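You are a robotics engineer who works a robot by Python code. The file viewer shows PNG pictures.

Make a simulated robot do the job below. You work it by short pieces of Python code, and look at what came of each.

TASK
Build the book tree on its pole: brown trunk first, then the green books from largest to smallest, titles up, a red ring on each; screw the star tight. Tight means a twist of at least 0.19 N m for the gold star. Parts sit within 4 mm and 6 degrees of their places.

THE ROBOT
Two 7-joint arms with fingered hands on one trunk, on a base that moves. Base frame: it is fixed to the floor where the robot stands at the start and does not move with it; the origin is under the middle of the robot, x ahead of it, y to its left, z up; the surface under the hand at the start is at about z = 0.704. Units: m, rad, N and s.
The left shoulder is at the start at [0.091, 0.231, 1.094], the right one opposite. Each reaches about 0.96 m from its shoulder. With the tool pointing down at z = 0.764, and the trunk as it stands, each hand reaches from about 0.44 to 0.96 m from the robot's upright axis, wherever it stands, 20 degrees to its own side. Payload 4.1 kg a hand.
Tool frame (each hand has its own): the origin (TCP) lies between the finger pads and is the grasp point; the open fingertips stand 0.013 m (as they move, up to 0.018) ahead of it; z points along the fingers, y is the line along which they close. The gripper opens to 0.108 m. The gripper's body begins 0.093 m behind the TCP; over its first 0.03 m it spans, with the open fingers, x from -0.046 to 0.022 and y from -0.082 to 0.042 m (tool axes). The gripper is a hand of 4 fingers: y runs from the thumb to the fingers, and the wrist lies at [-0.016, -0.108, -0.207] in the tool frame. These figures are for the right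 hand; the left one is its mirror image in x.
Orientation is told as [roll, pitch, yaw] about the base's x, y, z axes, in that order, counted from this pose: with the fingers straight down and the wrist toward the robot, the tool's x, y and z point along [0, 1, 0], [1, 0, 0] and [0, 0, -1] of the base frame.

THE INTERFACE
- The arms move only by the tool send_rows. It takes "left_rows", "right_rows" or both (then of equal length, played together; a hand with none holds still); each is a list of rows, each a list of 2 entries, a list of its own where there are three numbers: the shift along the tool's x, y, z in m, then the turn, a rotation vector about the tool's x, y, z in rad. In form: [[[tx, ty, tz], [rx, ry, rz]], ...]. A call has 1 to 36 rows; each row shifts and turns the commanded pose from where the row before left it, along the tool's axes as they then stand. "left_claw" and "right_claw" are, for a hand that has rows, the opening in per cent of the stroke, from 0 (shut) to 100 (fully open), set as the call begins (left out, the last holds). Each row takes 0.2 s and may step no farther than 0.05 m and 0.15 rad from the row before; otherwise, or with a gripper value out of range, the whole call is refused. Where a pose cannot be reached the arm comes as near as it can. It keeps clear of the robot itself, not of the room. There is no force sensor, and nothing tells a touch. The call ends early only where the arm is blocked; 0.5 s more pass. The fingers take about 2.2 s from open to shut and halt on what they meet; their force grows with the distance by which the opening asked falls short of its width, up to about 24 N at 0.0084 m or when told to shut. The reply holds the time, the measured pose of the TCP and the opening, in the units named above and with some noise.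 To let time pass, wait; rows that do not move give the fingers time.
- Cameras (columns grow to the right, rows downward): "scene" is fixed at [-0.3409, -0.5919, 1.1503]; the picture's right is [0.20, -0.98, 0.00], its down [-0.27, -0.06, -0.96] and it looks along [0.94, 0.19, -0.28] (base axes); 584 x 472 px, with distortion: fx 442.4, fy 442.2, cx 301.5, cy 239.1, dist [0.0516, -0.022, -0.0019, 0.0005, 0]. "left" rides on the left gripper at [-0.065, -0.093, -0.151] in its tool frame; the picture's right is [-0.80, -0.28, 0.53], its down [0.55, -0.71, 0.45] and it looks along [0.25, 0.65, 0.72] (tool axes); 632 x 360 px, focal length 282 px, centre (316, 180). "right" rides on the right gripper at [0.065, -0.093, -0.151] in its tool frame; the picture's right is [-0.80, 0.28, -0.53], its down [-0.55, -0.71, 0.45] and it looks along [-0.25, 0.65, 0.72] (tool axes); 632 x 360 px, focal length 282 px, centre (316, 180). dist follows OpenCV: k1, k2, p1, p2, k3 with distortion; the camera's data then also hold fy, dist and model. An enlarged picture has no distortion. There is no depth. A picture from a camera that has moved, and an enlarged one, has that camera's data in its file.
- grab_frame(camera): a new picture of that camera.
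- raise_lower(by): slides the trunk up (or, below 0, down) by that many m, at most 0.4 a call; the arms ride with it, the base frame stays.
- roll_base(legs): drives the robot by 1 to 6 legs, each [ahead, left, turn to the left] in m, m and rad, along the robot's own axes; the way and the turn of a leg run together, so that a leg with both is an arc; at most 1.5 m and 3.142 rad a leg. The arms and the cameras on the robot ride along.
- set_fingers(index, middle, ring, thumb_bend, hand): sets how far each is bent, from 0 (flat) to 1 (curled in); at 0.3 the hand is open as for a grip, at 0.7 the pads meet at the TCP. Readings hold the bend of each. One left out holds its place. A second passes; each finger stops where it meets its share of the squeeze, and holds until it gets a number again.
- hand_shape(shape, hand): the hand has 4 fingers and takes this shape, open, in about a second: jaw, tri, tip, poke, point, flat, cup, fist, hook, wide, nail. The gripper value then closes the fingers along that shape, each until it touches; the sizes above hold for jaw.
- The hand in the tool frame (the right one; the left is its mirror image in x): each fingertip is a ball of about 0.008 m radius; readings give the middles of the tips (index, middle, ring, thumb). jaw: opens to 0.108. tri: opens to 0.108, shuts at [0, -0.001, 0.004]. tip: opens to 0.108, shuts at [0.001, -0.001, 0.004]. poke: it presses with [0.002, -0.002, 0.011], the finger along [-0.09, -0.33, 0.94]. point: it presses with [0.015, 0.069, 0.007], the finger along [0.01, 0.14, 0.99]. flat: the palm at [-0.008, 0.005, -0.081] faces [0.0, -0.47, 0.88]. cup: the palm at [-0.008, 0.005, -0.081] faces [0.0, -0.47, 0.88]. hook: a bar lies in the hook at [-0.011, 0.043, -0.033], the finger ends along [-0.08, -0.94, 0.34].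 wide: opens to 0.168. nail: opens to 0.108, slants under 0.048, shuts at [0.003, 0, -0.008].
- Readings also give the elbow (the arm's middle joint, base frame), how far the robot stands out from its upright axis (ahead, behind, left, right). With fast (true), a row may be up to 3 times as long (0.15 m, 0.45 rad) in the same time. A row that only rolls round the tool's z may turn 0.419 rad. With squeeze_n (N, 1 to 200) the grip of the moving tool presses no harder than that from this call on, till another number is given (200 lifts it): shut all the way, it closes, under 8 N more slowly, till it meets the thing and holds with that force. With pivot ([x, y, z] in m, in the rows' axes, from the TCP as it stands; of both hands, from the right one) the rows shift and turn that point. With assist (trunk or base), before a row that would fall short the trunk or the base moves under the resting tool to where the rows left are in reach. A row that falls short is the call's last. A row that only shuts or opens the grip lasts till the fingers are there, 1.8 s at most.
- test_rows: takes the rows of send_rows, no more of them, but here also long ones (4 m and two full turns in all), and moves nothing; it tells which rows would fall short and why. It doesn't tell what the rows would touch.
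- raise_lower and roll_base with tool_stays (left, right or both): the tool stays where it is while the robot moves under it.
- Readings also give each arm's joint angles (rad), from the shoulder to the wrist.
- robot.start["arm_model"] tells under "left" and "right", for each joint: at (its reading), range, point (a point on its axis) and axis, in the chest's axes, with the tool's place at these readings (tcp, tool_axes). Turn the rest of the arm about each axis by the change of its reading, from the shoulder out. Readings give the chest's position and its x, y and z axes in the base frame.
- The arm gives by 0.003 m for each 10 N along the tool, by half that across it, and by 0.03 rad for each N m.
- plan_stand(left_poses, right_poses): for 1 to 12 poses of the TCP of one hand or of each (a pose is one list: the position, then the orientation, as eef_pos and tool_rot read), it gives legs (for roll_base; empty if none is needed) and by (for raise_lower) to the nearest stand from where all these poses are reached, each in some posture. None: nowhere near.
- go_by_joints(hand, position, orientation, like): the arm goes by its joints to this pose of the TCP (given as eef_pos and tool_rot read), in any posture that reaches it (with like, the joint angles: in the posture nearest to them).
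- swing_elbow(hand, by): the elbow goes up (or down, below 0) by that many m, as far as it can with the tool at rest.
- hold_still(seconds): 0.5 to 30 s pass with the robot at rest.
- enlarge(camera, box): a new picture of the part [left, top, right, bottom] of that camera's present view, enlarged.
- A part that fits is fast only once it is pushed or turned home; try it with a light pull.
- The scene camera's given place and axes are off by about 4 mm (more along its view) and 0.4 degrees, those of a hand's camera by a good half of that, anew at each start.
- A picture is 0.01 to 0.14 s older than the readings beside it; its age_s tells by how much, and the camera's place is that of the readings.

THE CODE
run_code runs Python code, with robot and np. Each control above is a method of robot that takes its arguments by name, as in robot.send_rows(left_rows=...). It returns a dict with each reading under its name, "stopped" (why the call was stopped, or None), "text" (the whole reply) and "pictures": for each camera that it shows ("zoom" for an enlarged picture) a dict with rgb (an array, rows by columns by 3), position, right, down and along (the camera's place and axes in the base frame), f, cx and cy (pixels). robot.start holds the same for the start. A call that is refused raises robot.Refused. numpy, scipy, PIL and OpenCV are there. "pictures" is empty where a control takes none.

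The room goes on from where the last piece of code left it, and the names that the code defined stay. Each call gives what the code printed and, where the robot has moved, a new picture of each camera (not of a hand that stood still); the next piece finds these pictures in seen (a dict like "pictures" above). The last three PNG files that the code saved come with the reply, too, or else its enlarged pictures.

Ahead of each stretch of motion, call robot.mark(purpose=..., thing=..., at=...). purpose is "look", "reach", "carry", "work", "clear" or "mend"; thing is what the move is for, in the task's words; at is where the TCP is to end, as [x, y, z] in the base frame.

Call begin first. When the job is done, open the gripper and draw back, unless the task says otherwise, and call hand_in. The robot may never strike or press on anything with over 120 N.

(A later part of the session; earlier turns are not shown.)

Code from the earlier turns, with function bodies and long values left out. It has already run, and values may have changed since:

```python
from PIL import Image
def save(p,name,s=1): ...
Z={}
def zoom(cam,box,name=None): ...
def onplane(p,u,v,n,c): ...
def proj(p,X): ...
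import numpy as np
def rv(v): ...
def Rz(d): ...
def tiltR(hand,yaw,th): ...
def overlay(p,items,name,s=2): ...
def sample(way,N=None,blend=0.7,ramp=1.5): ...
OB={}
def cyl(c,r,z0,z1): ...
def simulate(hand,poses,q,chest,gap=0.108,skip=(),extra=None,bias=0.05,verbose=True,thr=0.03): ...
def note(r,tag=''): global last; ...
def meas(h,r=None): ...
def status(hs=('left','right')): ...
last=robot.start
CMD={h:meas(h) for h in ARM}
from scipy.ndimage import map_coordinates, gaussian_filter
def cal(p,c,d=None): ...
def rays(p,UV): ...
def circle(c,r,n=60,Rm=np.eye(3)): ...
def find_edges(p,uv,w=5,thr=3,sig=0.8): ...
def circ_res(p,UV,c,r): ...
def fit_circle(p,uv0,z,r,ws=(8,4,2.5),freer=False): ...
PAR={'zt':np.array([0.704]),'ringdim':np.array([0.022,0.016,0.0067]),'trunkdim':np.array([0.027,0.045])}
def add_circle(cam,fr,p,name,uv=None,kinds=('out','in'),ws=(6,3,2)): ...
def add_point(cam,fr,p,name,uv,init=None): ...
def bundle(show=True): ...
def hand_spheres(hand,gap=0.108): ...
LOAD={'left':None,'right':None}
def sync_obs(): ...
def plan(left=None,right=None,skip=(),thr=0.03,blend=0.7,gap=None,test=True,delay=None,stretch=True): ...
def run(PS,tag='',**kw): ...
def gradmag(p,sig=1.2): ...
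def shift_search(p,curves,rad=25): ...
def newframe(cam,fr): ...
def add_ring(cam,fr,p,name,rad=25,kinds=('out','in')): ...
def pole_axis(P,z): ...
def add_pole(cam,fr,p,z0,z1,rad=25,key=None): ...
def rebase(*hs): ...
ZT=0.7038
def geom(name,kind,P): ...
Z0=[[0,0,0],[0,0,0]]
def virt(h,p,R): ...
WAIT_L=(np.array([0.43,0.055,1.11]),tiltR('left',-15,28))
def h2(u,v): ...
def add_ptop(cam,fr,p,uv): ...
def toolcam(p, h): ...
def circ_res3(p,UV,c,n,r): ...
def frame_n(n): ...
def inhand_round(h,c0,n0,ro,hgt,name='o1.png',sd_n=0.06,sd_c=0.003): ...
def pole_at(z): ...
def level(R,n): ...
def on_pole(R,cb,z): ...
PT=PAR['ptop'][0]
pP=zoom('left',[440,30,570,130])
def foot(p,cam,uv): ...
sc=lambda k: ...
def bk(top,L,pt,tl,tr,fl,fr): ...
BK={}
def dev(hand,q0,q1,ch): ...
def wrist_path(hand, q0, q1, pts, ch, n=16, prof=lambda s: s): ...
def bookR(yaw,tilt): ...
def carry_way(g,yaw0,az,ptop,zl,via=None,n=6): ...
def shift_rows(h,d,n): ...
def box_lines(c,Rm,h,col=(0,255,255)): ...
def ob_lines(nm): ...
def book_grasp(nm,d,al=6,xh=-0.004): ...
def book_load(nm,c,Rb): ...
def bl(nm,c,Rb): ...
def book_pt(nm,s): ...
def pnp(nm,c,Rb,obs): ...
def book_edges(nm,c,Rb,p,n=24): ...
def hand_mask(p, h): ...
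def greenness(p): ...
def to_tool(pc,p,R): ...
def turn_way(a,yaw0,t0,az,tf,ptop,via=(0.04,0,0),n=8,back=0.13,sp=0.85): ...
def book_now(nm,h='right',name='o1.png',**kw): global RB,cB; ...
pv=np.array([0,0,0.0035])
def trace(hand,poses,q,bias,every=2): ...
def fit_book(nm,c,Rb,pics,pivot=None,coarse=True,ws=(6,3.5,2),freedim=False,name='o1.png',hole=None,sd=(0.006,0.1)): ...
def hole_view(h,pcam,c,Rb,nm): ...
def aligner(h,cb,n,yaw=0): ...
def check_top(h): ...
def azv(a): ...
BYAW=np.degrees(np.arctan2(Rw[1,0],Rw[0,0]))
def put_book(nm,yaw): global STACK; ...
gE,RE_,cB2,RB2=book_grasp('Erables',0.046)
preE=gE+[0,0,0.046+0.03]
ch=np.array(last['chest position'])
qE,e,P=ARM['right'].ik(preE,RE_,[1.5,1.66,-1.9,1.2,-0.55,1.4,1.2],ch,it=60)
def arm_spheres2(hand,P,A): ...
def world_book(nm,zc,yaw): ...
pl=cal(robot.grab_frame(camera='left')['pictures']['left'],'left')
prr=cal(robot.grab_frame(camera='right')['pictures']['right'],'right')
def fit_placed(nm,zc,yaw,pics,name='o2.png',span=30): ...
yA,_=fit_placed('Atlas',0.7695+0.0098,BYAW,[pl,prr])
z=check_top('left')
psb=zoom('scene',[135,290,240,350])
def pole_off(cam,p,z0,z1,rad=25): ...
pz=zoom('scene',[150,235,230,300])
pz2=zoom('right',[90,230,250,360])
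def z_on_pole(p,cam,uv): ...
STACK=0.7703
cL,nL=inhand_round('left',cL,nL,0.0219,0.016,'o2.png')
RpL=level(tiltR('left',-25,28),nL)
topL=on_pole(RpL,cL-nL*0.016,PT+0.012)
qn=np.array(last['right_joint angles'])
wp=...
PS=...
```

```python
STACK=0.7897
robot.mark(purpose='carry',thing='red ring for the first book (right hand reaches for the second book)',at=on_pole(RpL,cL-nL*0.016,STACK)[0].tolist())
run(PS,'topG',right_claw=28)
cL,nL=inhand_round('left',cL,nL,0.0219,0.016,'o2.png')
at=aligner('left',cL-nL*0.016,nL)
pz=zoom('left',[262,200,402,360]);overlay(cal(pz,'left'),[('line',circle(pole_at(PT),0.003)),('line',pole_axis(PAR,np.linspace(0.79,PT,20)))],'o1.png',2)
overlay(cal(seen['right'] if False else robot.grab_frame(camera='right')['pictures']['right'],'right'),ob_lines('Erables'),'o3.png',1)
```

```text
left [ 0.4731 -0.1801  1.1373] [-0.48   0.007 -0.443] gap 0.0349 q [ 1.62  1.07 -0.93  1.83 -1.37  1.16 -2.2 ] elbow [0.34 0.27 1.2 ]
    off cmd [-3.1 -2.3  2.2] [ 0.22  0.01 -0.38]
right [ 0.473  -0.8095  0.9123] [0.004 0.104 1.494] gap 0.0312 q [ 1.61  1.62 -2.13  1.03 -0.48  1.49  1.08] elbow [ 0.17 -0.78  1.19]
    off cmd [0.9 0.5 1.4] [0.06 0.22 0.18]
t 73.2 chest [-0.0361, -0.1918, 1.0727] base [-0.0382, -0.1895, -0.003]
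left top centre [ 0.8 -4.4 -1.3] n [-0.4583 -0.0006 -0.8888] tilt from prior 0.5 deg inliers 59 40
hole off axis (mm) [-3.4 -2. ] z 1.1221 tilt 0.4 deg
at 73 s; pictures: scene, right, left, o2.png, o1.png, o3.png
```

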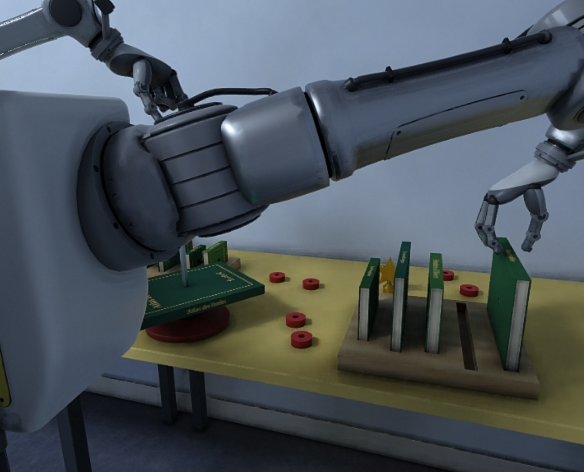

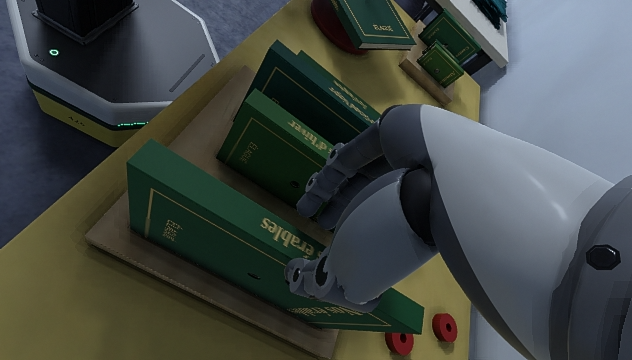

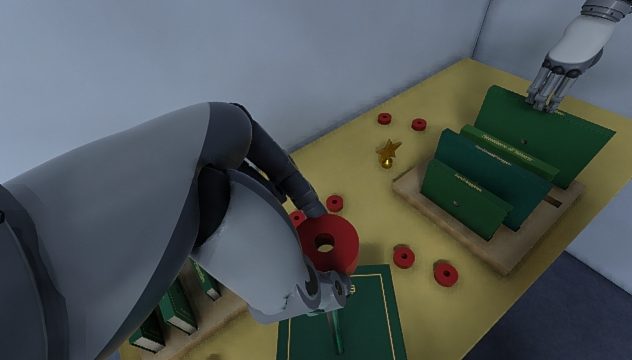

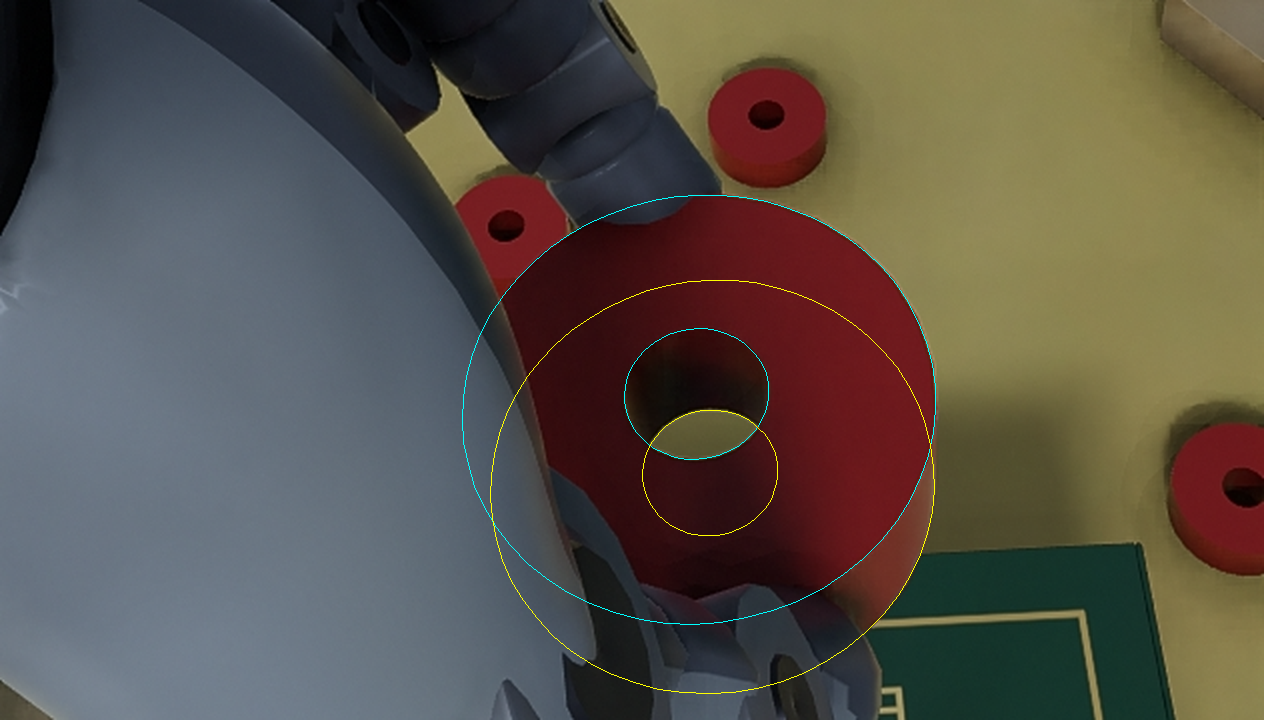

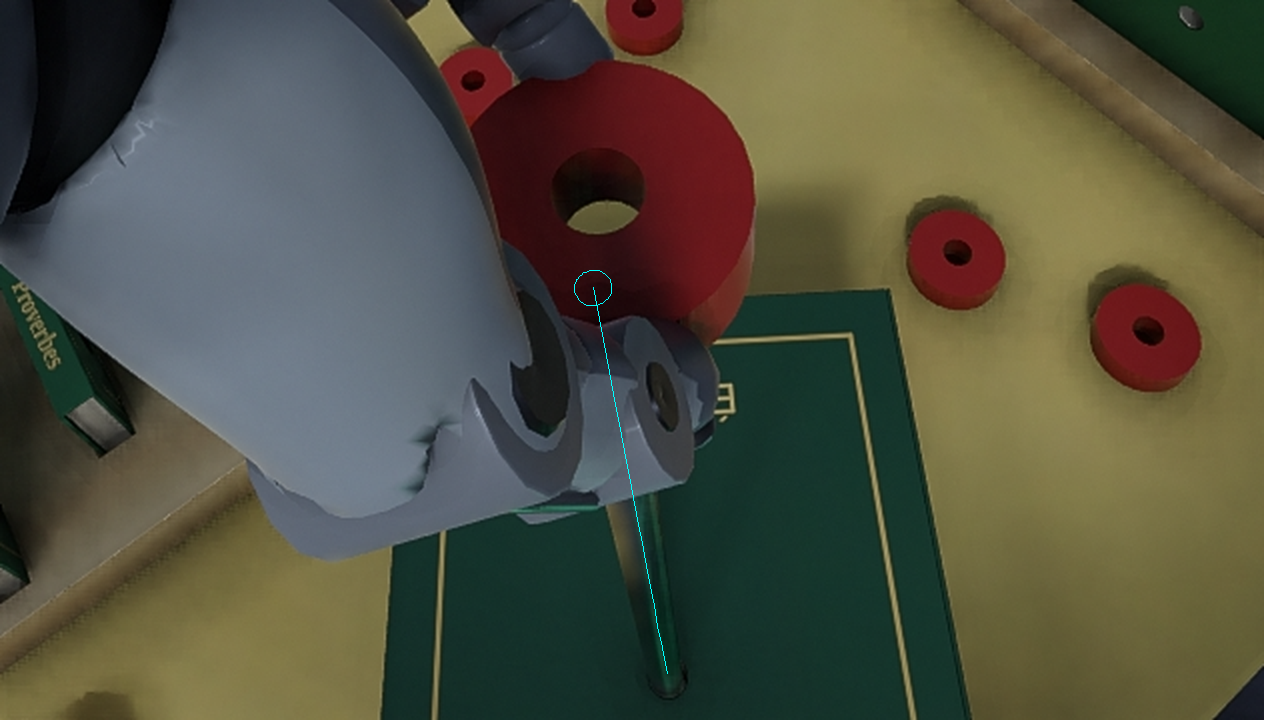

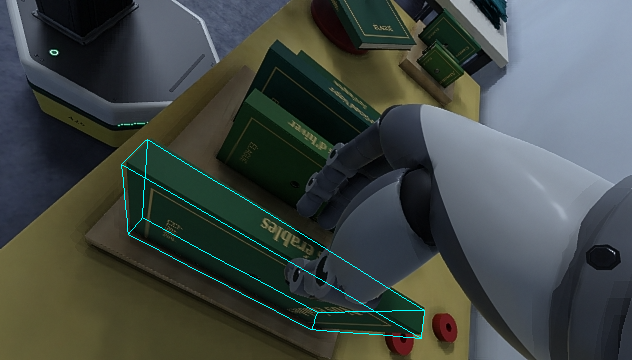

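```python
def rack_pose(nm):
    b=BK[nm];R00=bookR(90+b['yaw'],0);return b['mid']-[0,0,b['W']/2],np.c_[R00[:,0],-R00[:,1],-R00[:,2]]
def grab(h): return cal(robot.grab_frame(camera=h)['pictures'][h],h)
prr=grab('right');pl=cal(zoom('left',[470,60,632,200]),'left')
c,Rb=fit_book('Erables',*rack_pose('Erables'),[prr,pl],coarse=False,freedim=True,sd=(0.004,0.01));print(np.round((c-rack_pose('Erables')[0])*1000,1))
```

```text
Erables pts 209 inl 172 c [ 477.2 -809.4  812.4] +- [0.1 0.1 0.3] turn [ 0.1 -0.   0.4] dims [245.6  22.7 163.5]
[ 1.1  1.8 10.5]
at 73 s; pictures: o1.png
```

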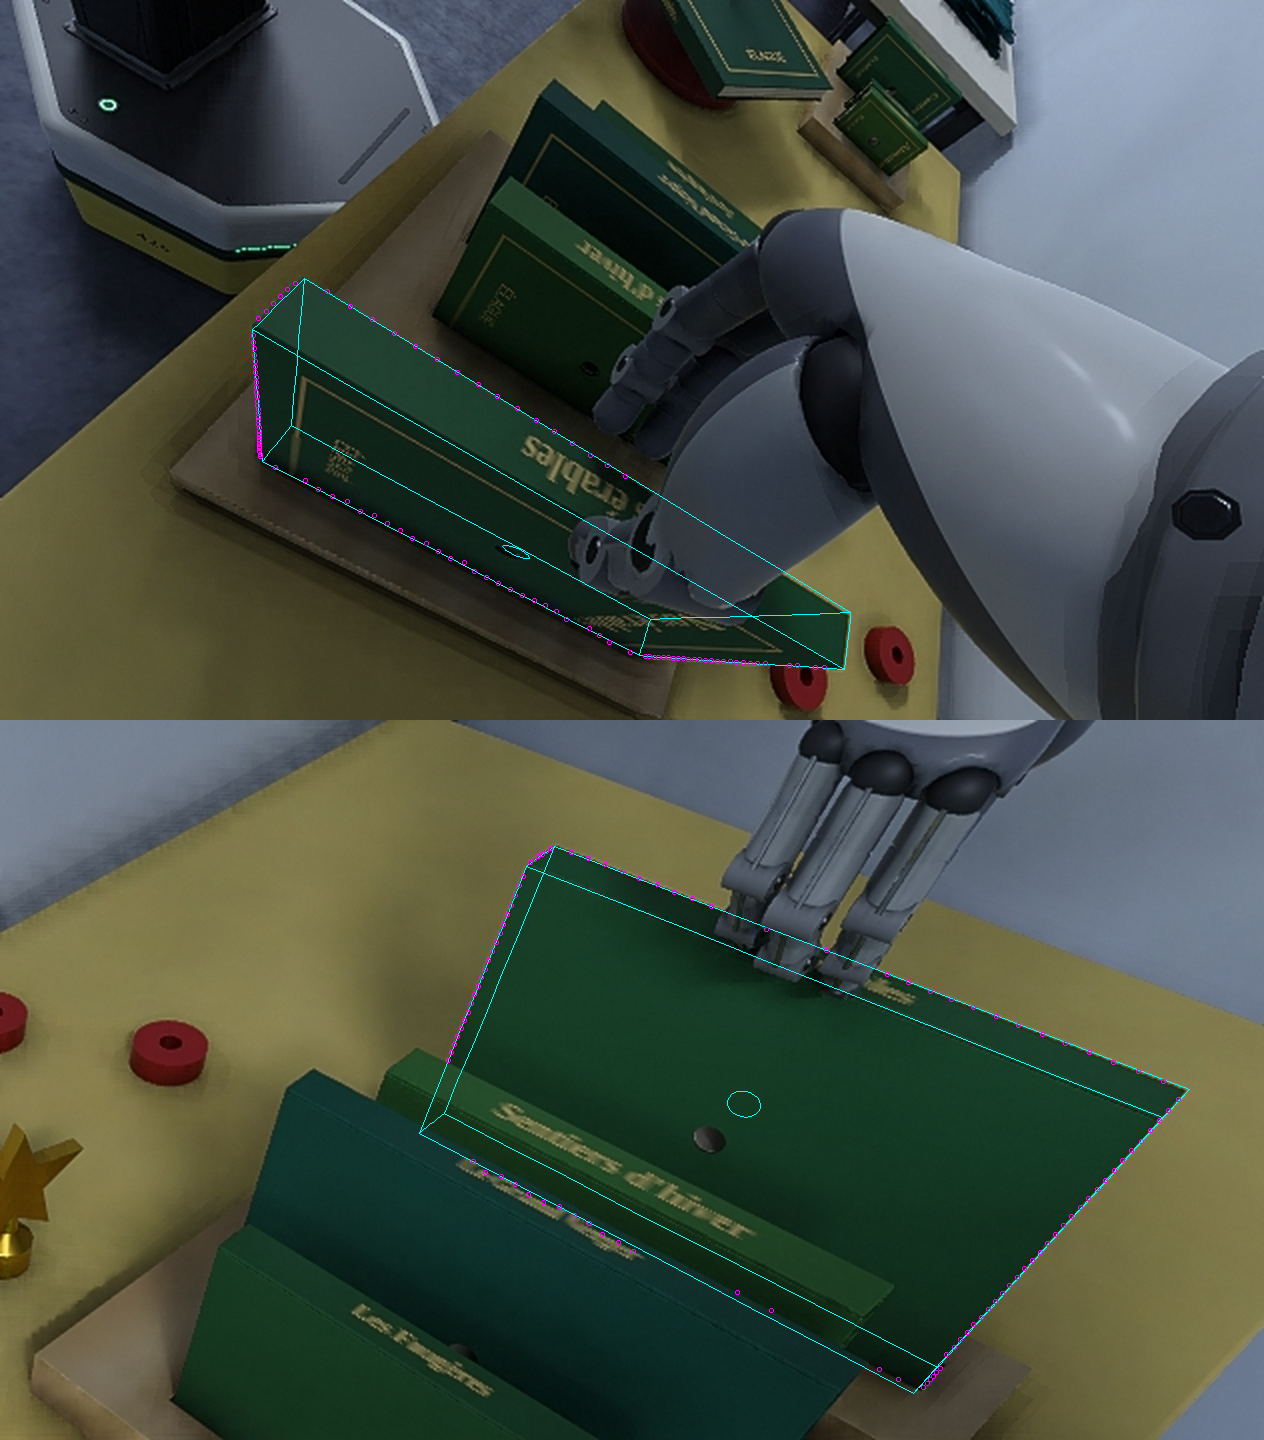

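```python
for k_,b in BK.items(): b['L']=b['W']/0.74
BK['Erables']['mid']=BK['Erables']['mid']+[0.001,0.001,0]
gE,RE_,cB,RB=book_grasp('Erables',0.044,al=3);rebase('right')
PS=plan(left=[at(PT+0.007,0.1),at(PT-0.02,0.14),at(PT-0.04,0.3)],right=[(gE+[0,0,0.05],RE_,0.3),(gE,RE_,0.25)],blend=0.3,test=False,thr=0.02)
run(PS,'inG')
cL,nL=inhand_round('left',cL,nL,0.0219,0.016,'o2.png');at=aligner('left',cL-nL*0.016,nL)
```

```text
left 10 rows err 0.0000 margin 0.63 maxdq 0.02 end q [ 1.53  1.07 -0.97  1.89 -1.45  1.08 -2.19] elbow [0.35 0.28 1.17]
     [('load', 'pole', -0.023, 5), ('hand', 'pole', 0.006, 9)]
right 10 rows err 0.0000 margin 0.43 maxdq 0.04 end q [ 1.43  1.57 -2.12  1.   -0.34  1.42  0.96] elbow [ 0.19 -0.78  1.16]
     [('hand', 'Erables', 0.003, 9)]
arm-arm 0.315 at 0
left [ 0.4768 -0.1766  1.0813] [-0.473  0.    -0.442] gap 0.035 q [ 1.52  1.08 -0.96  1.91 -1.46  1.09 -2.18] elbow [0.35 0.28 1.17]
    off cmd [-2.7 -0.9  0.9] [ 0.37 -0.1  -0.33]
right [ 0.4744 -0.8088  0.8522] [0.006 0.059 1.494] gap 0.0312 q [ 1.44  1.57 -2.12  1.02 -0.36  1.41  0.97] elbow [ 0.19 -0.78  1.16]
    off cmd [1.3 0.4 3.2] [-0.35  0.37  0.18]
t 75.7 chest [-0.0361, -0.1918, 1.0727] base [-0.0382, -0.1895, -0.003]
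left top centre [ 0.9 -4.5 -1.2] n [-0.4553 -0.004  -0.8903] tilt from prior 0.3 deg inliers 51 30
hole off axis (mm) [0.4 1.4] z 1.0659 tilt 0.2 deg
at 76 s; pictures: scene, right, left, o2.png
```

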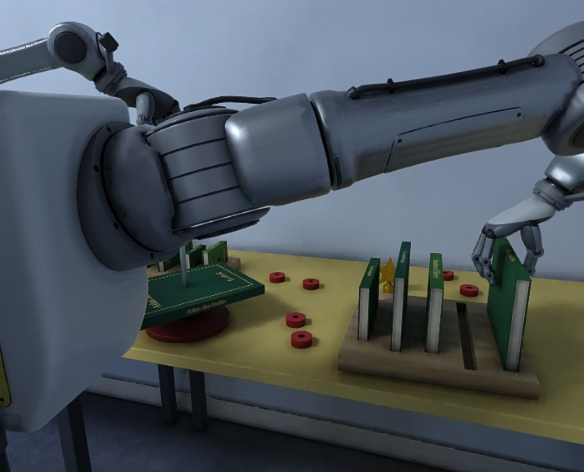

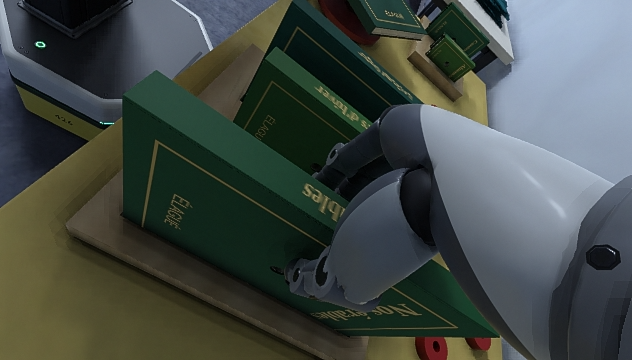

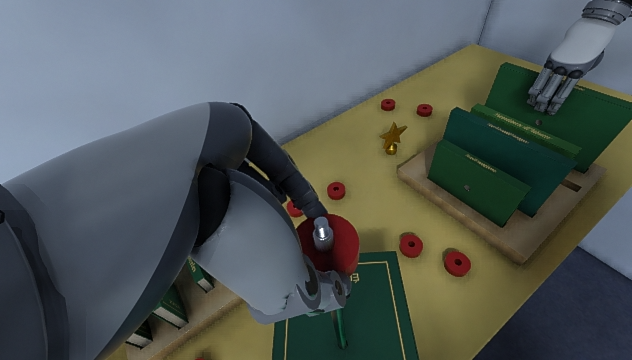

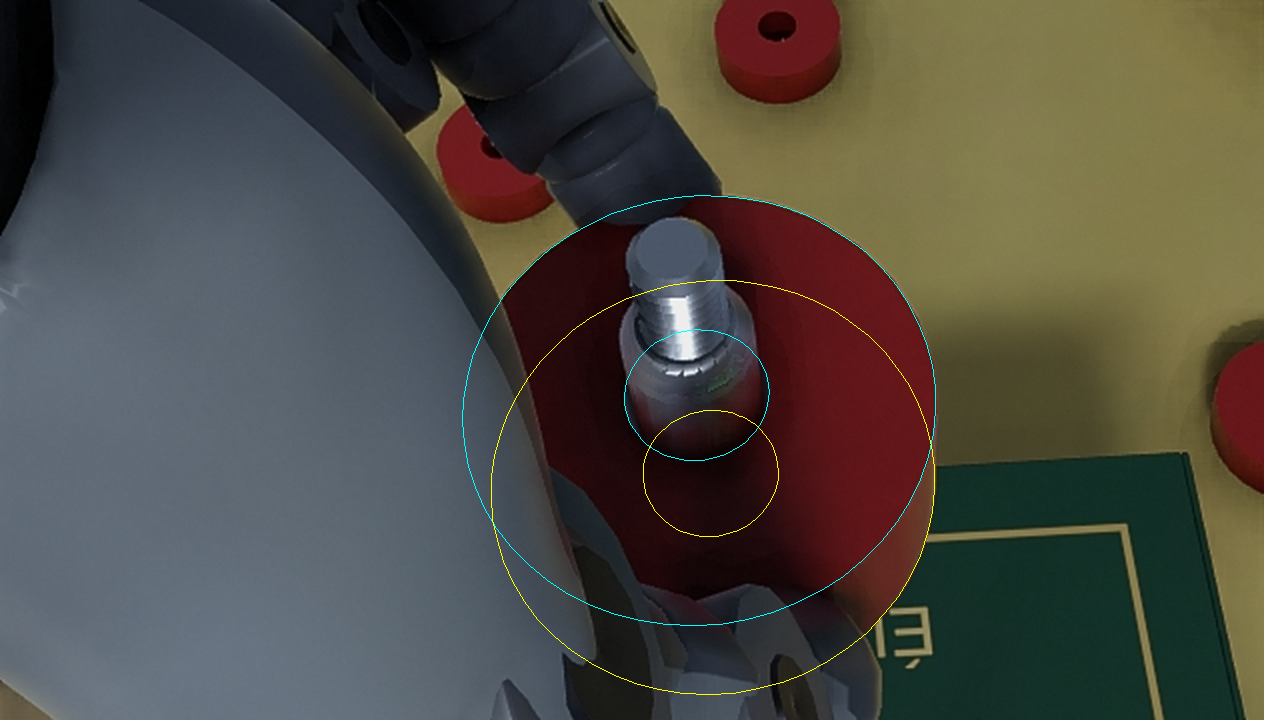

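```python
def aligner(h,cb,n,keep=0.0,quiet=False):
    p,R=meas(h);dp=CMD[h][0]-p;dR=R.T@CMD[h][1];Rl=level(R,n);e=(p+R@cb-pole_at((p+R@cb)[2]))*[1,1,0]
    if not quiet: print('hole off axis (mm)',np.round(e[:2]*1000,1),'z %.4f'%(p+R@cb)[2],'tilt %.1f deg'%np.degrees(np.arccos(min(1,(R@n)[2]))))
    def at(z,sp=1,yaw=0): Ry_=Rz(yaw)@Rl;return (pole_at(z)-Ry_@cb+dp+keep*e,Ry_@dR,sp)
    return at
at=aligner('left',cL-nL*0.016,nL,keep=0.5)
def inhand_from_rack(nm,h):
    p,R=meas(h);c,Rb=rack_pose(nm);return R.T@(c-p),R.T@Rb
cB,RB=inhand_from_rack('Erables','right');print(cB)
PS=plan(left=[at(STACK+0.018,0.65),at(STACK+0.001,0.2)],blend=0.5,test=True,thr=0.03)
PS['right']=[CMD['right']]*len(PS['left'])
run(PS,'downG',right_claw=0)
cL,nL=inhand_round('left',cL,nL,0.0219,0.016,'o2.png');at=aligner('left',cL-nL*0.016,nL);print(last['right_fingertips'])
```

```text
hole off axis (mm) [0.4 1.4] z 1.0659 tilt 0.2 deg
[-0.0031  0.0018  0.0503]
left 13 rows err 0.0000 margin 0.51 maxdq 0.06 end q [ 1.12  0.96 -1.18  1.97 -1.98  0.76 -2.1 ] elbow [0.34 0.29 1.02]
     [('load', 'pole', -0.023, 0), ('load', 'pAtlas', -0.013, 12), ('hand', 'pAtlas', 0.003, 12), ('hand', 'pole', 0.005, 12), ('load', 'trunk', 0.007, 12), ('hand', 'trunk', 0.024, 12)]
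arm-arm 0.317 at 0
every row is in reach
left [ 0.4772 -0.178   0.8057] [-0.475  0.    -0.444] gap 0.0348 q [ 1.11  0.97 -1.18  1.98 -2.    0.76 -2.09] elbow [0.34 0.29 1.02]
    off cmd [-2.4 -1.8  0.5] [ 0.16 -0.25 -0.44]
right [ 0.4733 -0.8093  0.8516] [0.004 0.056 1.496] gap 0.0121 q [ 1.46  1.57 -2.15  1.02 -0.35  1.41  0.96] elbow [ 0.18 -0.78  1.16]
    off cmd [ 0.2 -0.1  2.6] [-0.19  0.24  0.3 ]
t 78.8 chest [-0.036, -0.1921, 1.0738] base [-0.0382, -0.1895, -0.003]
left top centre [ 0.7 -5.1 -1.9] n [-0.4517 -0.0063 -0.8922] tilt from prior 0.3 deg inliers 52 23
hole off axis (mm) [-0.   0.1] z 0.7911 tilt 0.5 deg
[[0.0076, 0.0118, 0.0042], [-0.0093, 0.0121, 0.0039], [-0.0271, 0.0119, 0.0016], [-0.0009, -0.021, 0.003]]
at 79 s; pictures: scene, right, left, o2.png
```

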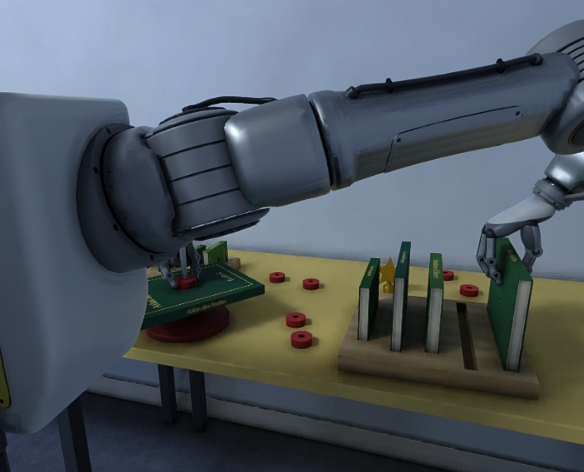

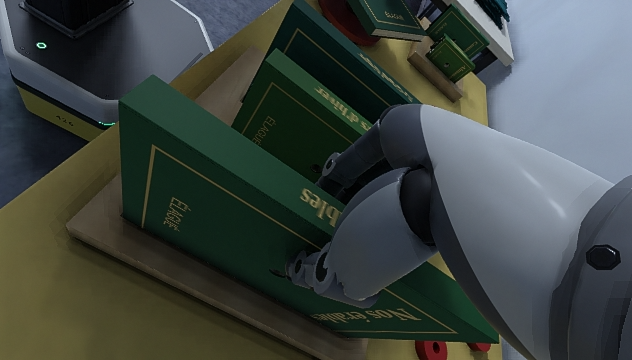

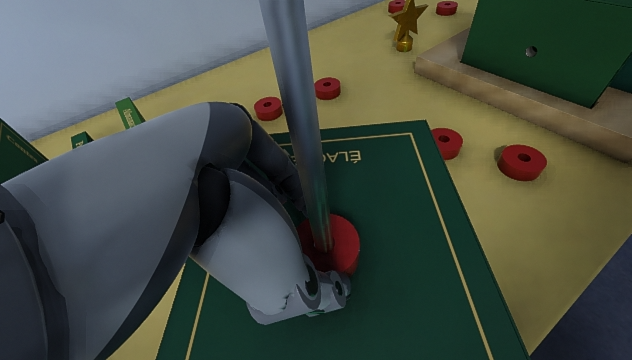

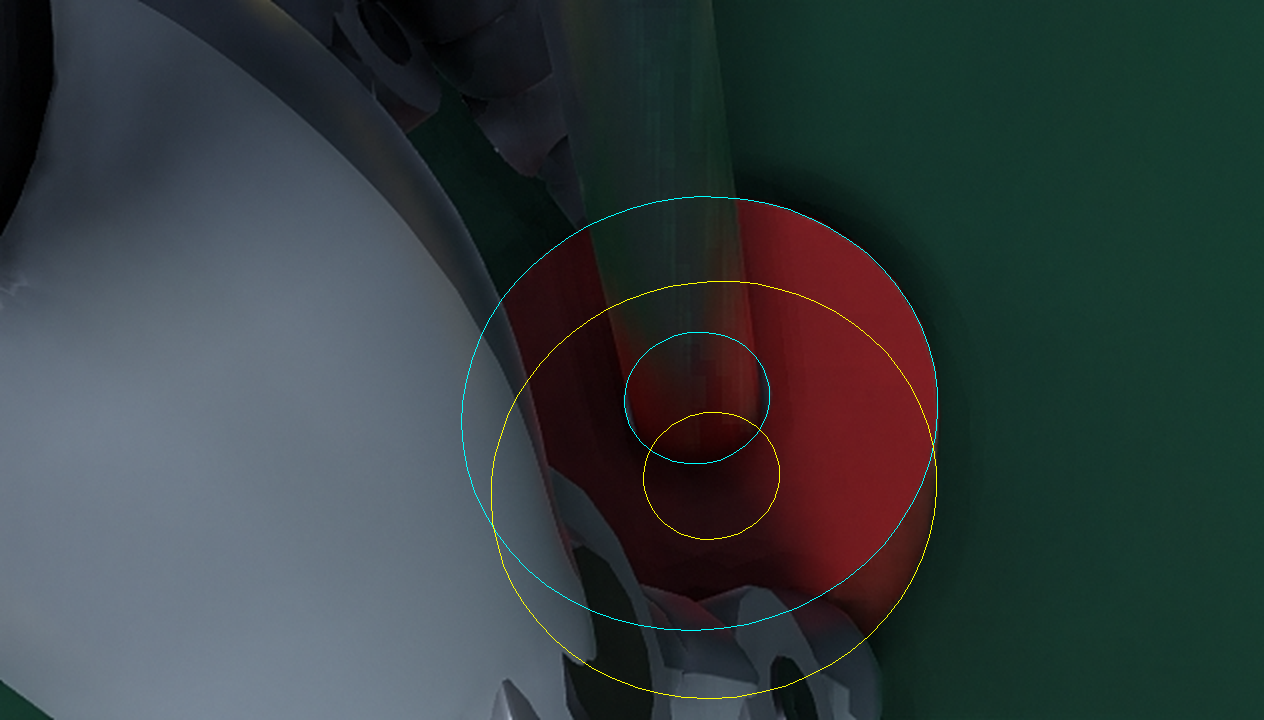

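```python
def put_ring():
    global STACK
    OB['pring%.3f'%STACK]=cyl(PAR['pole'],0.022,STACK,STACK+0.016);STACK+=0.016
def ring_grasp(h,k,yaw,th=28):
    R=tiltR(h,yaw,th);return np.r_[PAR['ring'+k],ZT+0.0108]-R@[0.0015 if h=='left' else -0.0015,-0.0015,0.004],R
def away(h):
    p,R=CMD[h];v=R[:,0]*[1,1,0]*(1 if h=='left' else -1);return v/np.linalg.norm(v)
ZT=0.7033
robot.mark(purpose='clear',thing='red ring on the first book',at=(CMD['left'][0]+away('left')*0.05+[0,0,0.02]).tolist())
run({'left':[CMD['left']]*3},'relG',left_claw=56);LOAD['left']=None;put_ring()
rebase('left','right');gF,RF=ring_grasp('left','F',0);sync_obs()
OB.pop('Erables');LOAD['right']=book_load('Erables',cB,RB)
p0,R0_=CMD['left'];pr0,Rr0=CMD['right']
PS=plan(left=[(p0+away('left')*0.045+[0,0,0.02],R0_,0.5),(p0+away('left')*0.12+[0,0,0.04],R0_),(gF+[0,-0.01,0.1],RF),(gF+[0,0,0.035],RF,0.6)],right=[(pr0+[0,0,0.03],Rr0,0.25),(np.r_[pr0[:2],1.0],Rr0,0.7)],gap={'left':0.062},thr=0.02)
robot.mark(purpose='reach',thing='red ring for the second book (right hand lifts the second book)',at=gF.tolist())
run(PS,'preF')
book_now('Erables')
def locate_ring(h,k,name='o2.png',rad=40):
    pc=grab(h);c=np.r_[PAR['ring'+k],ZT+0.016];u,v=proj(pc,c);u=int(np.clip(u,70,562));v=int(np.clip(v,45,315))
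    pz=cal(zoom(h,[u-70,v-45,u+70,v+45]),h);sh=shift_search(pz,[proj(pz,circle(c,r)) for r in(0.0219,0.0067)],rad)
    c1,r1,E1=fit_circle(pz,proj(pz,c)+sh,c[2],0.0219,ws=(4,2.5,2));c2,r2,E2=fit_circle(pz,proj(pz,c1),c[2],0.0067,ws=(4,2.5,2))
    print('ring',k,'seen - expected (mm)',np.round((c1-c)[:2]*1000,1),np.round((c2-c)[:2]*1000,1),len(E1),len(E2))
    overlay(pz,[('line',circle(c1,0.0219)),('line',circle(c2,0.0067))],name,1);return (c1[:2]*len(E1)+c2[:2]*len(E2))/(len(E1)+len(E2))
xy=locate_ring('left','F')
```

```text
left [ 0.4772 -0.178   0.8061] [-0.475  0.002 -0.442] gap 0.0637 q [ 1.12  0.97 -1.18  1.98 -2.    0.76 -2.09] elbow [0.34 0.29 1.02]
    off cmd [-2.4 -1.8  0.9] [ 0.21 -0.15 -0.33]
t 80.9 chest [-0.036, -0.1921, 1.0738] base [-0.0382, -0.1895, -0.003]
left 12 rows err 0.0000 margin 0.47 maxdq 0.14 end q [ 0.87  1.39 -1.19  1.85 -1.89  0.44 -2.17] elbow [0.21 0.39 1.06]
     [('hand', 'pring0.790', 0.005, 0), ('hand', 'pAtlas', 0.007, 0)]
right 12 rows err 0.0000 margin 0.31 maxdq 0.04 end q [ 1.72  1.61 -2.09  0.9  -0.49  1.7   1.14] elbow [ 0.18 -0.77  1.21]
     [('load', 'rackR', -0.025, 0), ('load', 'table', 0.005, 0)]
arm-arm 0.319 at 3
every row is in reach
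left [0.5378 0.0676 0.7544] [-0.491  0.002 -0.008] gap 0.0634 q [ 0.85  1.4  -1.18  1.85 -1.86  0.44 -2.21] elbow [0.21 0.39 1.06]
    off cmd [0.9 0.1 1.1] [-0.13  0.12 -0.46]
right [ 0.4731 -0.8086  0.9981] [-0.001  0.053  1.49 ] gap 0.0118 q [ 1.75  1.62 -2.12  0.93 -0.49  1.68  1.14] elbow [ 0.17 -0.77  1.21]
    off cmd [ 0.   0.8 -1.9] [-0.04 -0.05 -0.03]
t 83.8 chest [-0.0356, -0.1921, 1.0736] base [-0.0382, -0.1895, -0.003]
Erables pts 106 inl 101 c [-4.5 -1.3 49.4] +- [0.1 0.1 0.3] turn [ 1.3 -0.2  1.8] dims [246.2  22.1 182.2]
ring F seen - expected (mm) [-1.8  0.3] [-1.8  0.4] 39 61
at 84 s; pictures: scene, right, left, o1.png, o2.png
```

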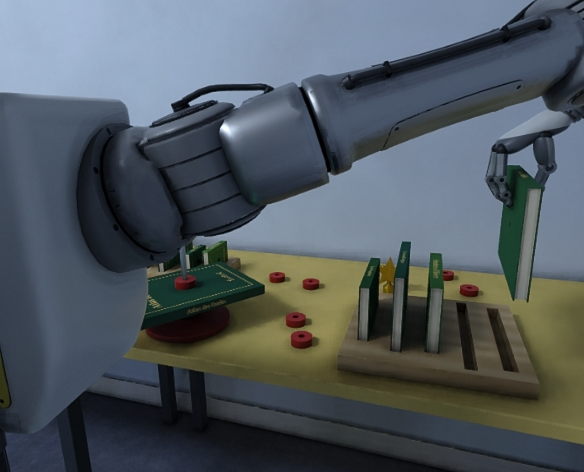

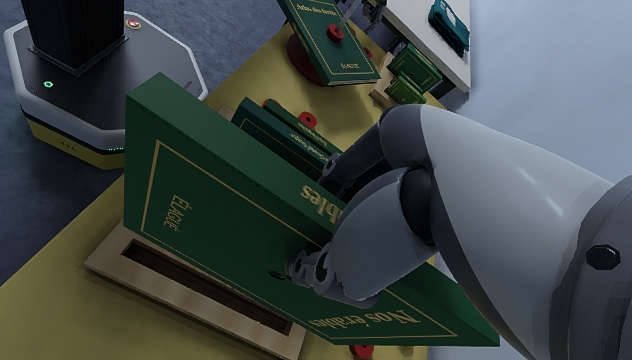

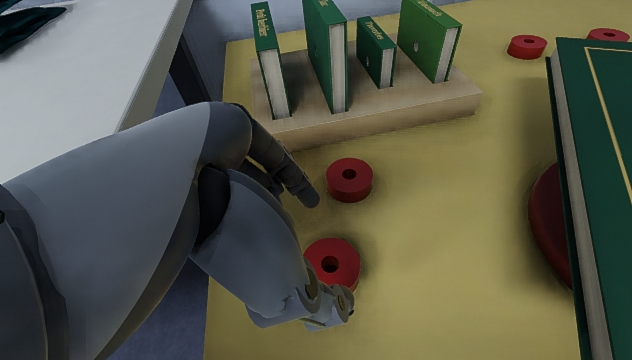

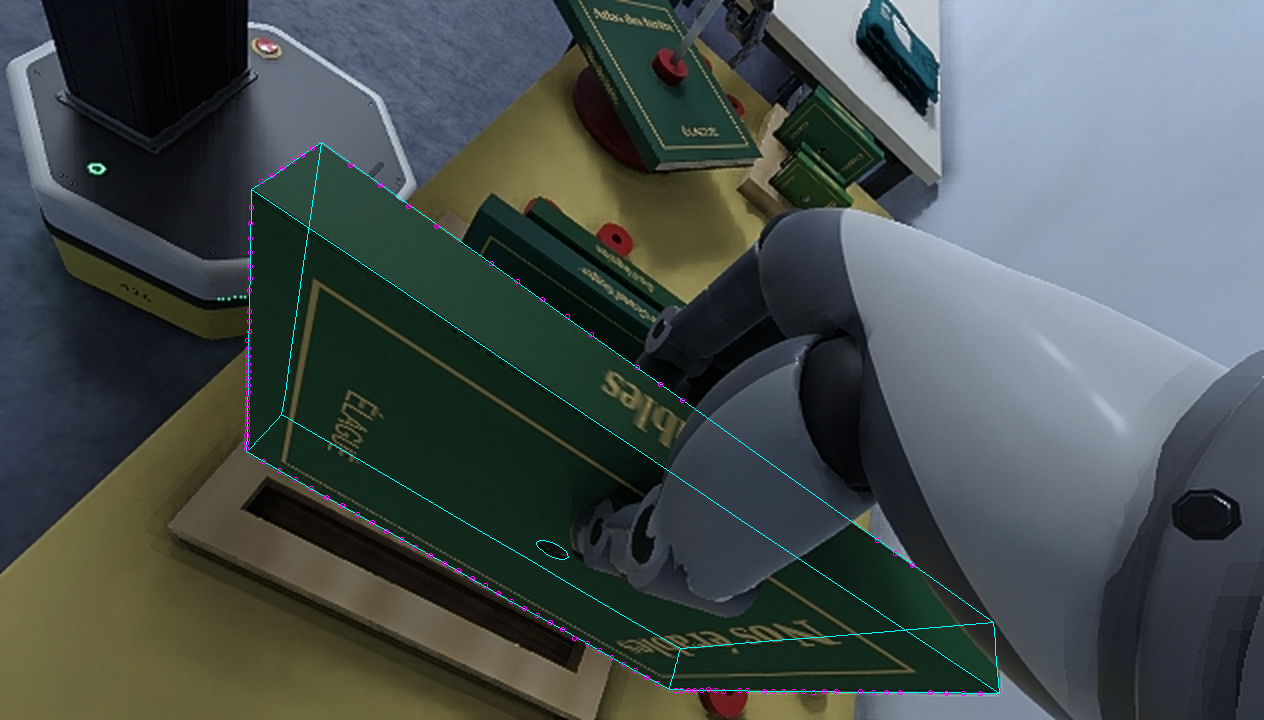

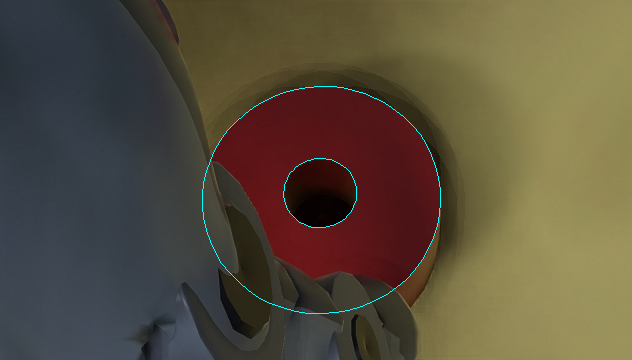

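```python
Z['LK1']=zoom('left',[235,0,365,130]);Z['LK2']=zoom('left',[345,0,490,130])
CMD['left']=(CMD['left'][0],Rz(-0.35)@CMD['left'][1])
PAR['ringF']=(PAR['ringF']+2*xy)/3;gF,RF=ring_grasp('left','F',0);rebase('left')
PS=plan(left=[(gF+[0,0,0.02],RF,0.4),(gF,RF,0.25)],test=False,thr=0.01)
run(PS,'gF')
p,R=meas('left');print('ring in tool',R.T@(np.r_[PAR['ringF'],ZT+0.0108]-p))
xy=locate_ring('left','F');save(Z['LK1'],'o1.png',2);save(Z['LK2'],'o3.png',2)
```

```text
left 5 rows err 0.0000 margin 0.67 maxdq 0.03 end q [ 0.81  1.34 -1.18  1.81 -1.96  0.41 -2.16] elbow [0.21 0.39 1.03]
     [('hand', 'table', 0.002, 4), ('hand', 'ringF', 0.009, 3)]
arm-arm 0.319 at 0
left [0.5366 0.0669 0.7192] [-0.488  0.003 -0.001] gap 0.0635 q [ 0.8   1.34 -1.17  1.82 -1.96  0.41 -2.15] elbow [0.21 0.39 1.03]
    off cmd [ 0.9 -0.9  0.9] [ 0.04  0.17 -0.06]
t 85.5 chest [-0.036, -0.1924, 1.0736] base [-0.0382, -0.1895, -0.003]
ring in tool [ 0.0027 -0.0024  0.0044]
ring F seen - expected (mm) [ 1.8 -0.7] [ 1.9 -0.5] 32 61
at 86 s; pictures: scene, left, o2.png, o1.png, o3.png
```

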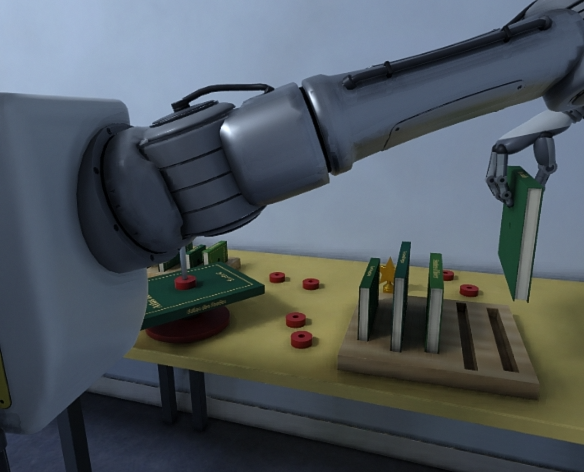

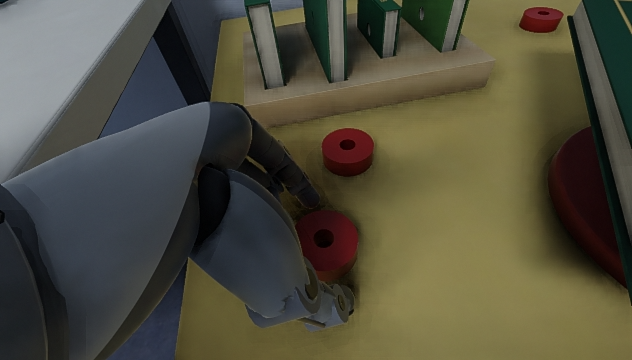

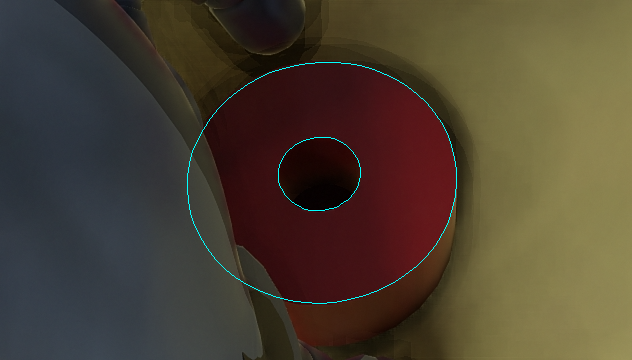

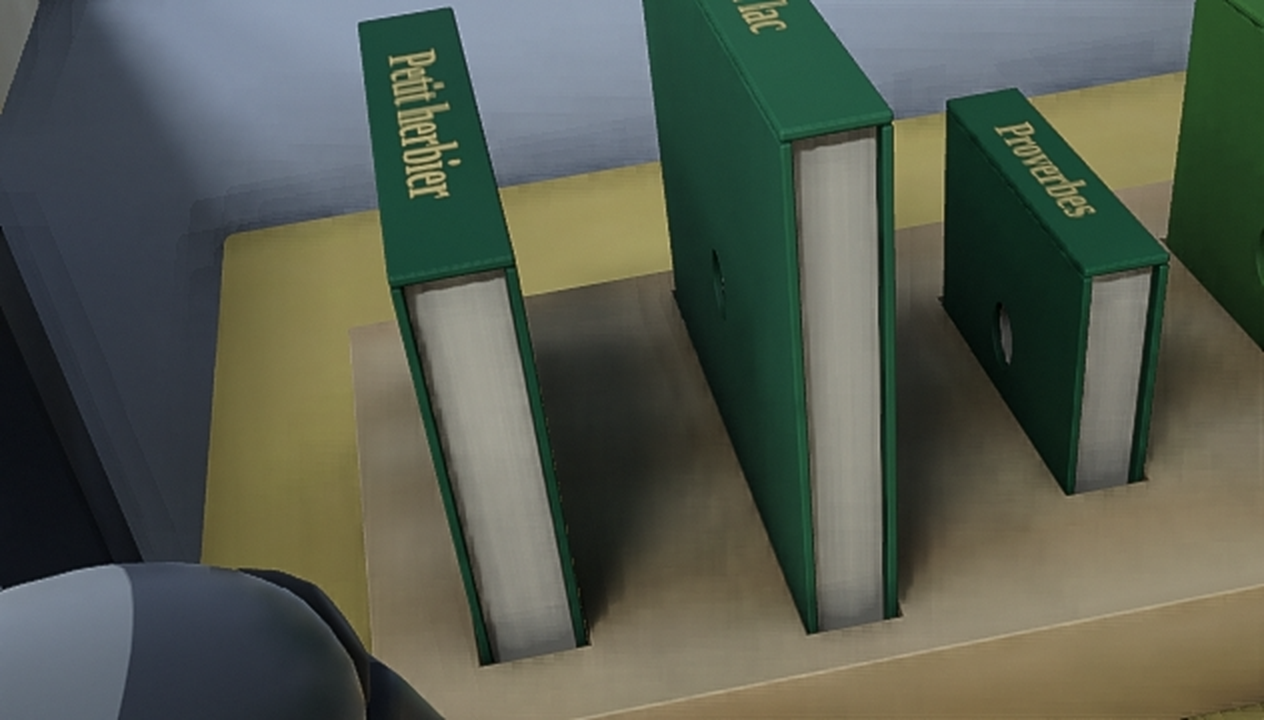

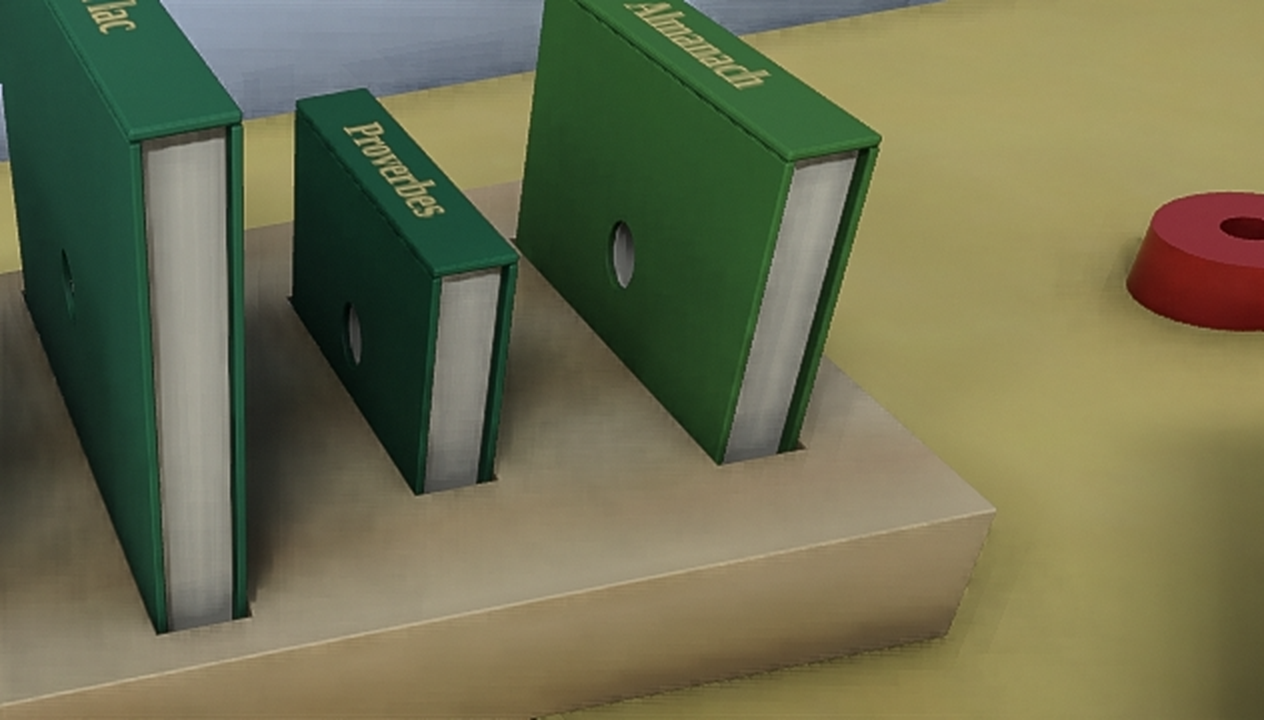

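```python
note(robot.send_rows(left_rows=[Z0],left_claw=0,squeeze_n=12),'cF');status(['left']);print(last['left_fingertips'])
OB.pop('ringF');LOAD['left']=(np.array([[0,0,0.006]]),np.array([0.023]))
def sagged(c,Rb,deg):
    M=rv(np.radians([-deg,0,0]));return pv+M@(c-pv),M@Rb
def book_carry(nm,az,sag,zl=None,clear=0.025):
    cE,RE=sagged(cB,RB,sag);t=BK[nm]['t'];Rf=level(bookR(az+180,100),RE[:,1]);ptop=on_pole(Rf,cE-RE[:,1]*t/2,PT+clear)[0]
    p0,Rr=CMD['right'];tf=np.degrees(np.arccos(-Rf[2,2]));t0=np.degrees(np.arccos(-Rr[2,2]));a=np.r_[p0[:2],zl or p0[2]]
    tw=turn_way(a,85.4,t0,az,tf,ptop,back=0.11,via=(0.05,0,0),sp=0.9)
    return ([(a,Rr,0.9)] if zl else [])+tw[:-1]+[(tw[-1][0]+[0.01,0.02,-0.01],Rf,0.9),(ptop,Rf,0.6)],cE,RE
rebase('right')
way,cE,RE=book_carry('Erables',68,8,zl=1.04)
pl0=CMD['left'][0]
PS=plan(right=way,left=[(pl0+[0,0,0.06],CMD['left'][1],0.6),WAIT_L],thr=0.04,stretch=False)
q=trace('right',PS['right'],np.array(last['right_joint angles']),0.002)[-1]
ptop,Rf=way[-1][:2];simulate('right',sample([(ptop,Rf),(np.r_[ptop[:2],0.853],Rf),(np.r_[ptop[:2],0.82]+azv(248)*0.07,Rf)]),q,ch,gap=0.014,thr=0.06,skip=['pole','pAtlas'])[0]
```

```text
left [0.5364 0.0673 0.7185] [-0.488  0.     0.   ] gap 0.0359 q [ 0.8   1.35 -1.17  1.82 -1.96  0.41 -2.15] elbow [0.21 0.39 1.03]
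    off cmd [ 0.7 -0.5  0.2] [0.04 0.   0.  ]
t 87.6 chest [-0.036, -0.1923, 1.0736] base [-0.0382, -0.1895, -0.003]
[[-0.0008, 0.0182, 0.0043], [0.0094, -0.0044, -0.0568], [0.0267, -0.0085, -0.0657], [0.0031, -0.0348, 0.0025]]
left 34 rows err 0.0000 margin 0.36 maxdq 0.12 end q [ 1.25  1.77 -0.85  2.01 -1.01  1.01 -2.64] elbow [0.12 0.41 1.19]
     [('load', 'table', -0.005, 0), ('hand', 'table', 0.011, 0), ('hand', 'ringE', 0.038, 0)]
right 34 rows err 0.0000 margin 0.21 maxdq 0.21 end q [ 1.99  1.45 -1.85  2.26 -0.73  0.2  -0.57] elbow [ 0.22 -0.72  1.26]
     [('load', 'pole', 0.029, 33), ('hand', 'pole', 0.034, 33)]
arm-arm 0.094 at 33
every row is in reach
right 10 rows err 0.0000 margin 0.21 maxdq 0.52 end q [ 0.57  1.27 -1.15  2.12 -1.26  0.16 -0.93] elbow [ 0.18 -0.77  0.98]
     [('arm', 'Verger', 0.008, 8), ('arm', 'Foug', 0.012, 8), ('hand', 'pring0.790', 0.044, 7), ('arm', 'Sentiers', 0.049, 8), ('hand', 'table', 0.053, 9), ('hand', 'base', 0.059, 8)]
at 88 s; pictures: scene, left
```

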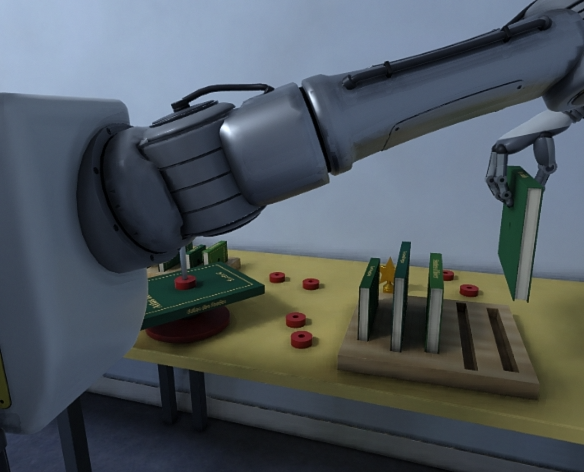

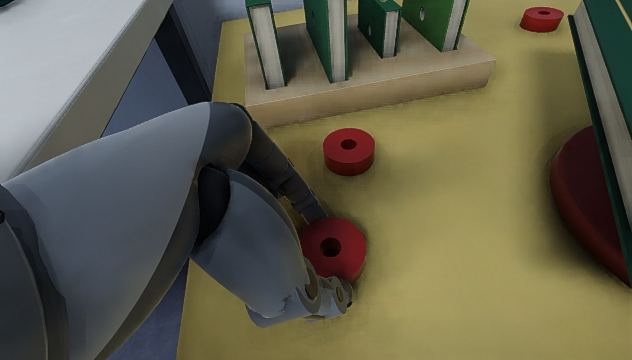

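```python
for az in (64,61,58):
    way,cE,RE=book_carry('Erables',az,8,zl=1.04);ps_=sample([CMD['right']]+way)
    Q=trace('right',ps_,np.array(last['right_joint angles']),0.002);q=Q[-1];print(az,np.round(q,2),'j4max %.2f'%Q[:,3].max())
    ptop,Rf=way[-1][:2];p2=sample([(ptop,Rf),(np.r_[ptop[:2],0.853],Rf,0.6),(np.r_[ptop[:2],0.82]+azv(180+az)*0.07,Rf,0.5)])
    for b in (0.002,0.02):
        simulate('right',p2,q,ch,gap=0.014,thr=0.04,skip=['pole','pAtlas'],bias=b)
```

```text
64 [ 2.1   1.43 -1.91  2.27 -1.02  0.18 -0.2 ] j4max 2.34
right 16 rows err 0.0000 margin 0.02 maxdq 0.14 end q [ 1.64  1.05 -2.55  2.17 -1.38 -0.7  -0.44] elbow [ 0.34 -0.66  1.16]
     [('arm', 'Foug', 0.025, 15), ('hand', 'pring0.790', 0.036, 11), ('arm', 'Verger', 0.037, 15)]
right 16 rows err 0.0000 margin 0.12 maxdq 0.16 end q [ 1.53  1.15 -2.38  2.17 -1.4  -0.56 -0.5 ] elbow [ 0.32 -0.69  1.14]
     [('arm', 'Foug', 0.025, 15), ('arm', 'Verger', 0.028, 15), ('hand', 'pring0.790', 0.036, 11)]
61 [ 2.18  1.41 -1.92  2.28 -1.32  0.2   0.19] j4max 2.37
right 16 rows err 0.0001 margin 0.02 maxdq 0.33 end q [ 0.89  1.31 -1.33  2.38 -2.84  0.31  0.92] elbow [ 0.23 -0.76  1.04]
     [('hand', 'pring0.790', 0.036, 11)]
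right 16 rows err 0.0000 margin 0.09 maxdq 0.33 end q [ 0.85  1.31 -1.28  2.36 -2.76  0.3   0.82] elbow [ 0.22 -0.76  1.03]
     [('hand', 'pring0.790', 0.036, 11)]
58 [ 2.18  1.4  -1.82  2.3  -1.61  0.28  0.58] j4max 2.40
right 16 rows err 0.0000 margin 0.01 maxdq 0.22 end q [ 0.81  1.29 -1.24  2.42 -2.86  0.41  0.93] elbow [ 0.22 -0.76  1.02]
     [('hand', 'pring0.790', 0.036, 11)]
right 16 rows err 0.0000 margin 0.03 maxdq 0.21 end q [ 0.77  1.29 -1.2   2.41 -2.81  0.4   0.87] elbow [ 0.22 -0.76  1.01]
     [('hand', 'pring0.790', 0.036, 11)]
at 88 s; pictures: none, as the robot has not moved
```

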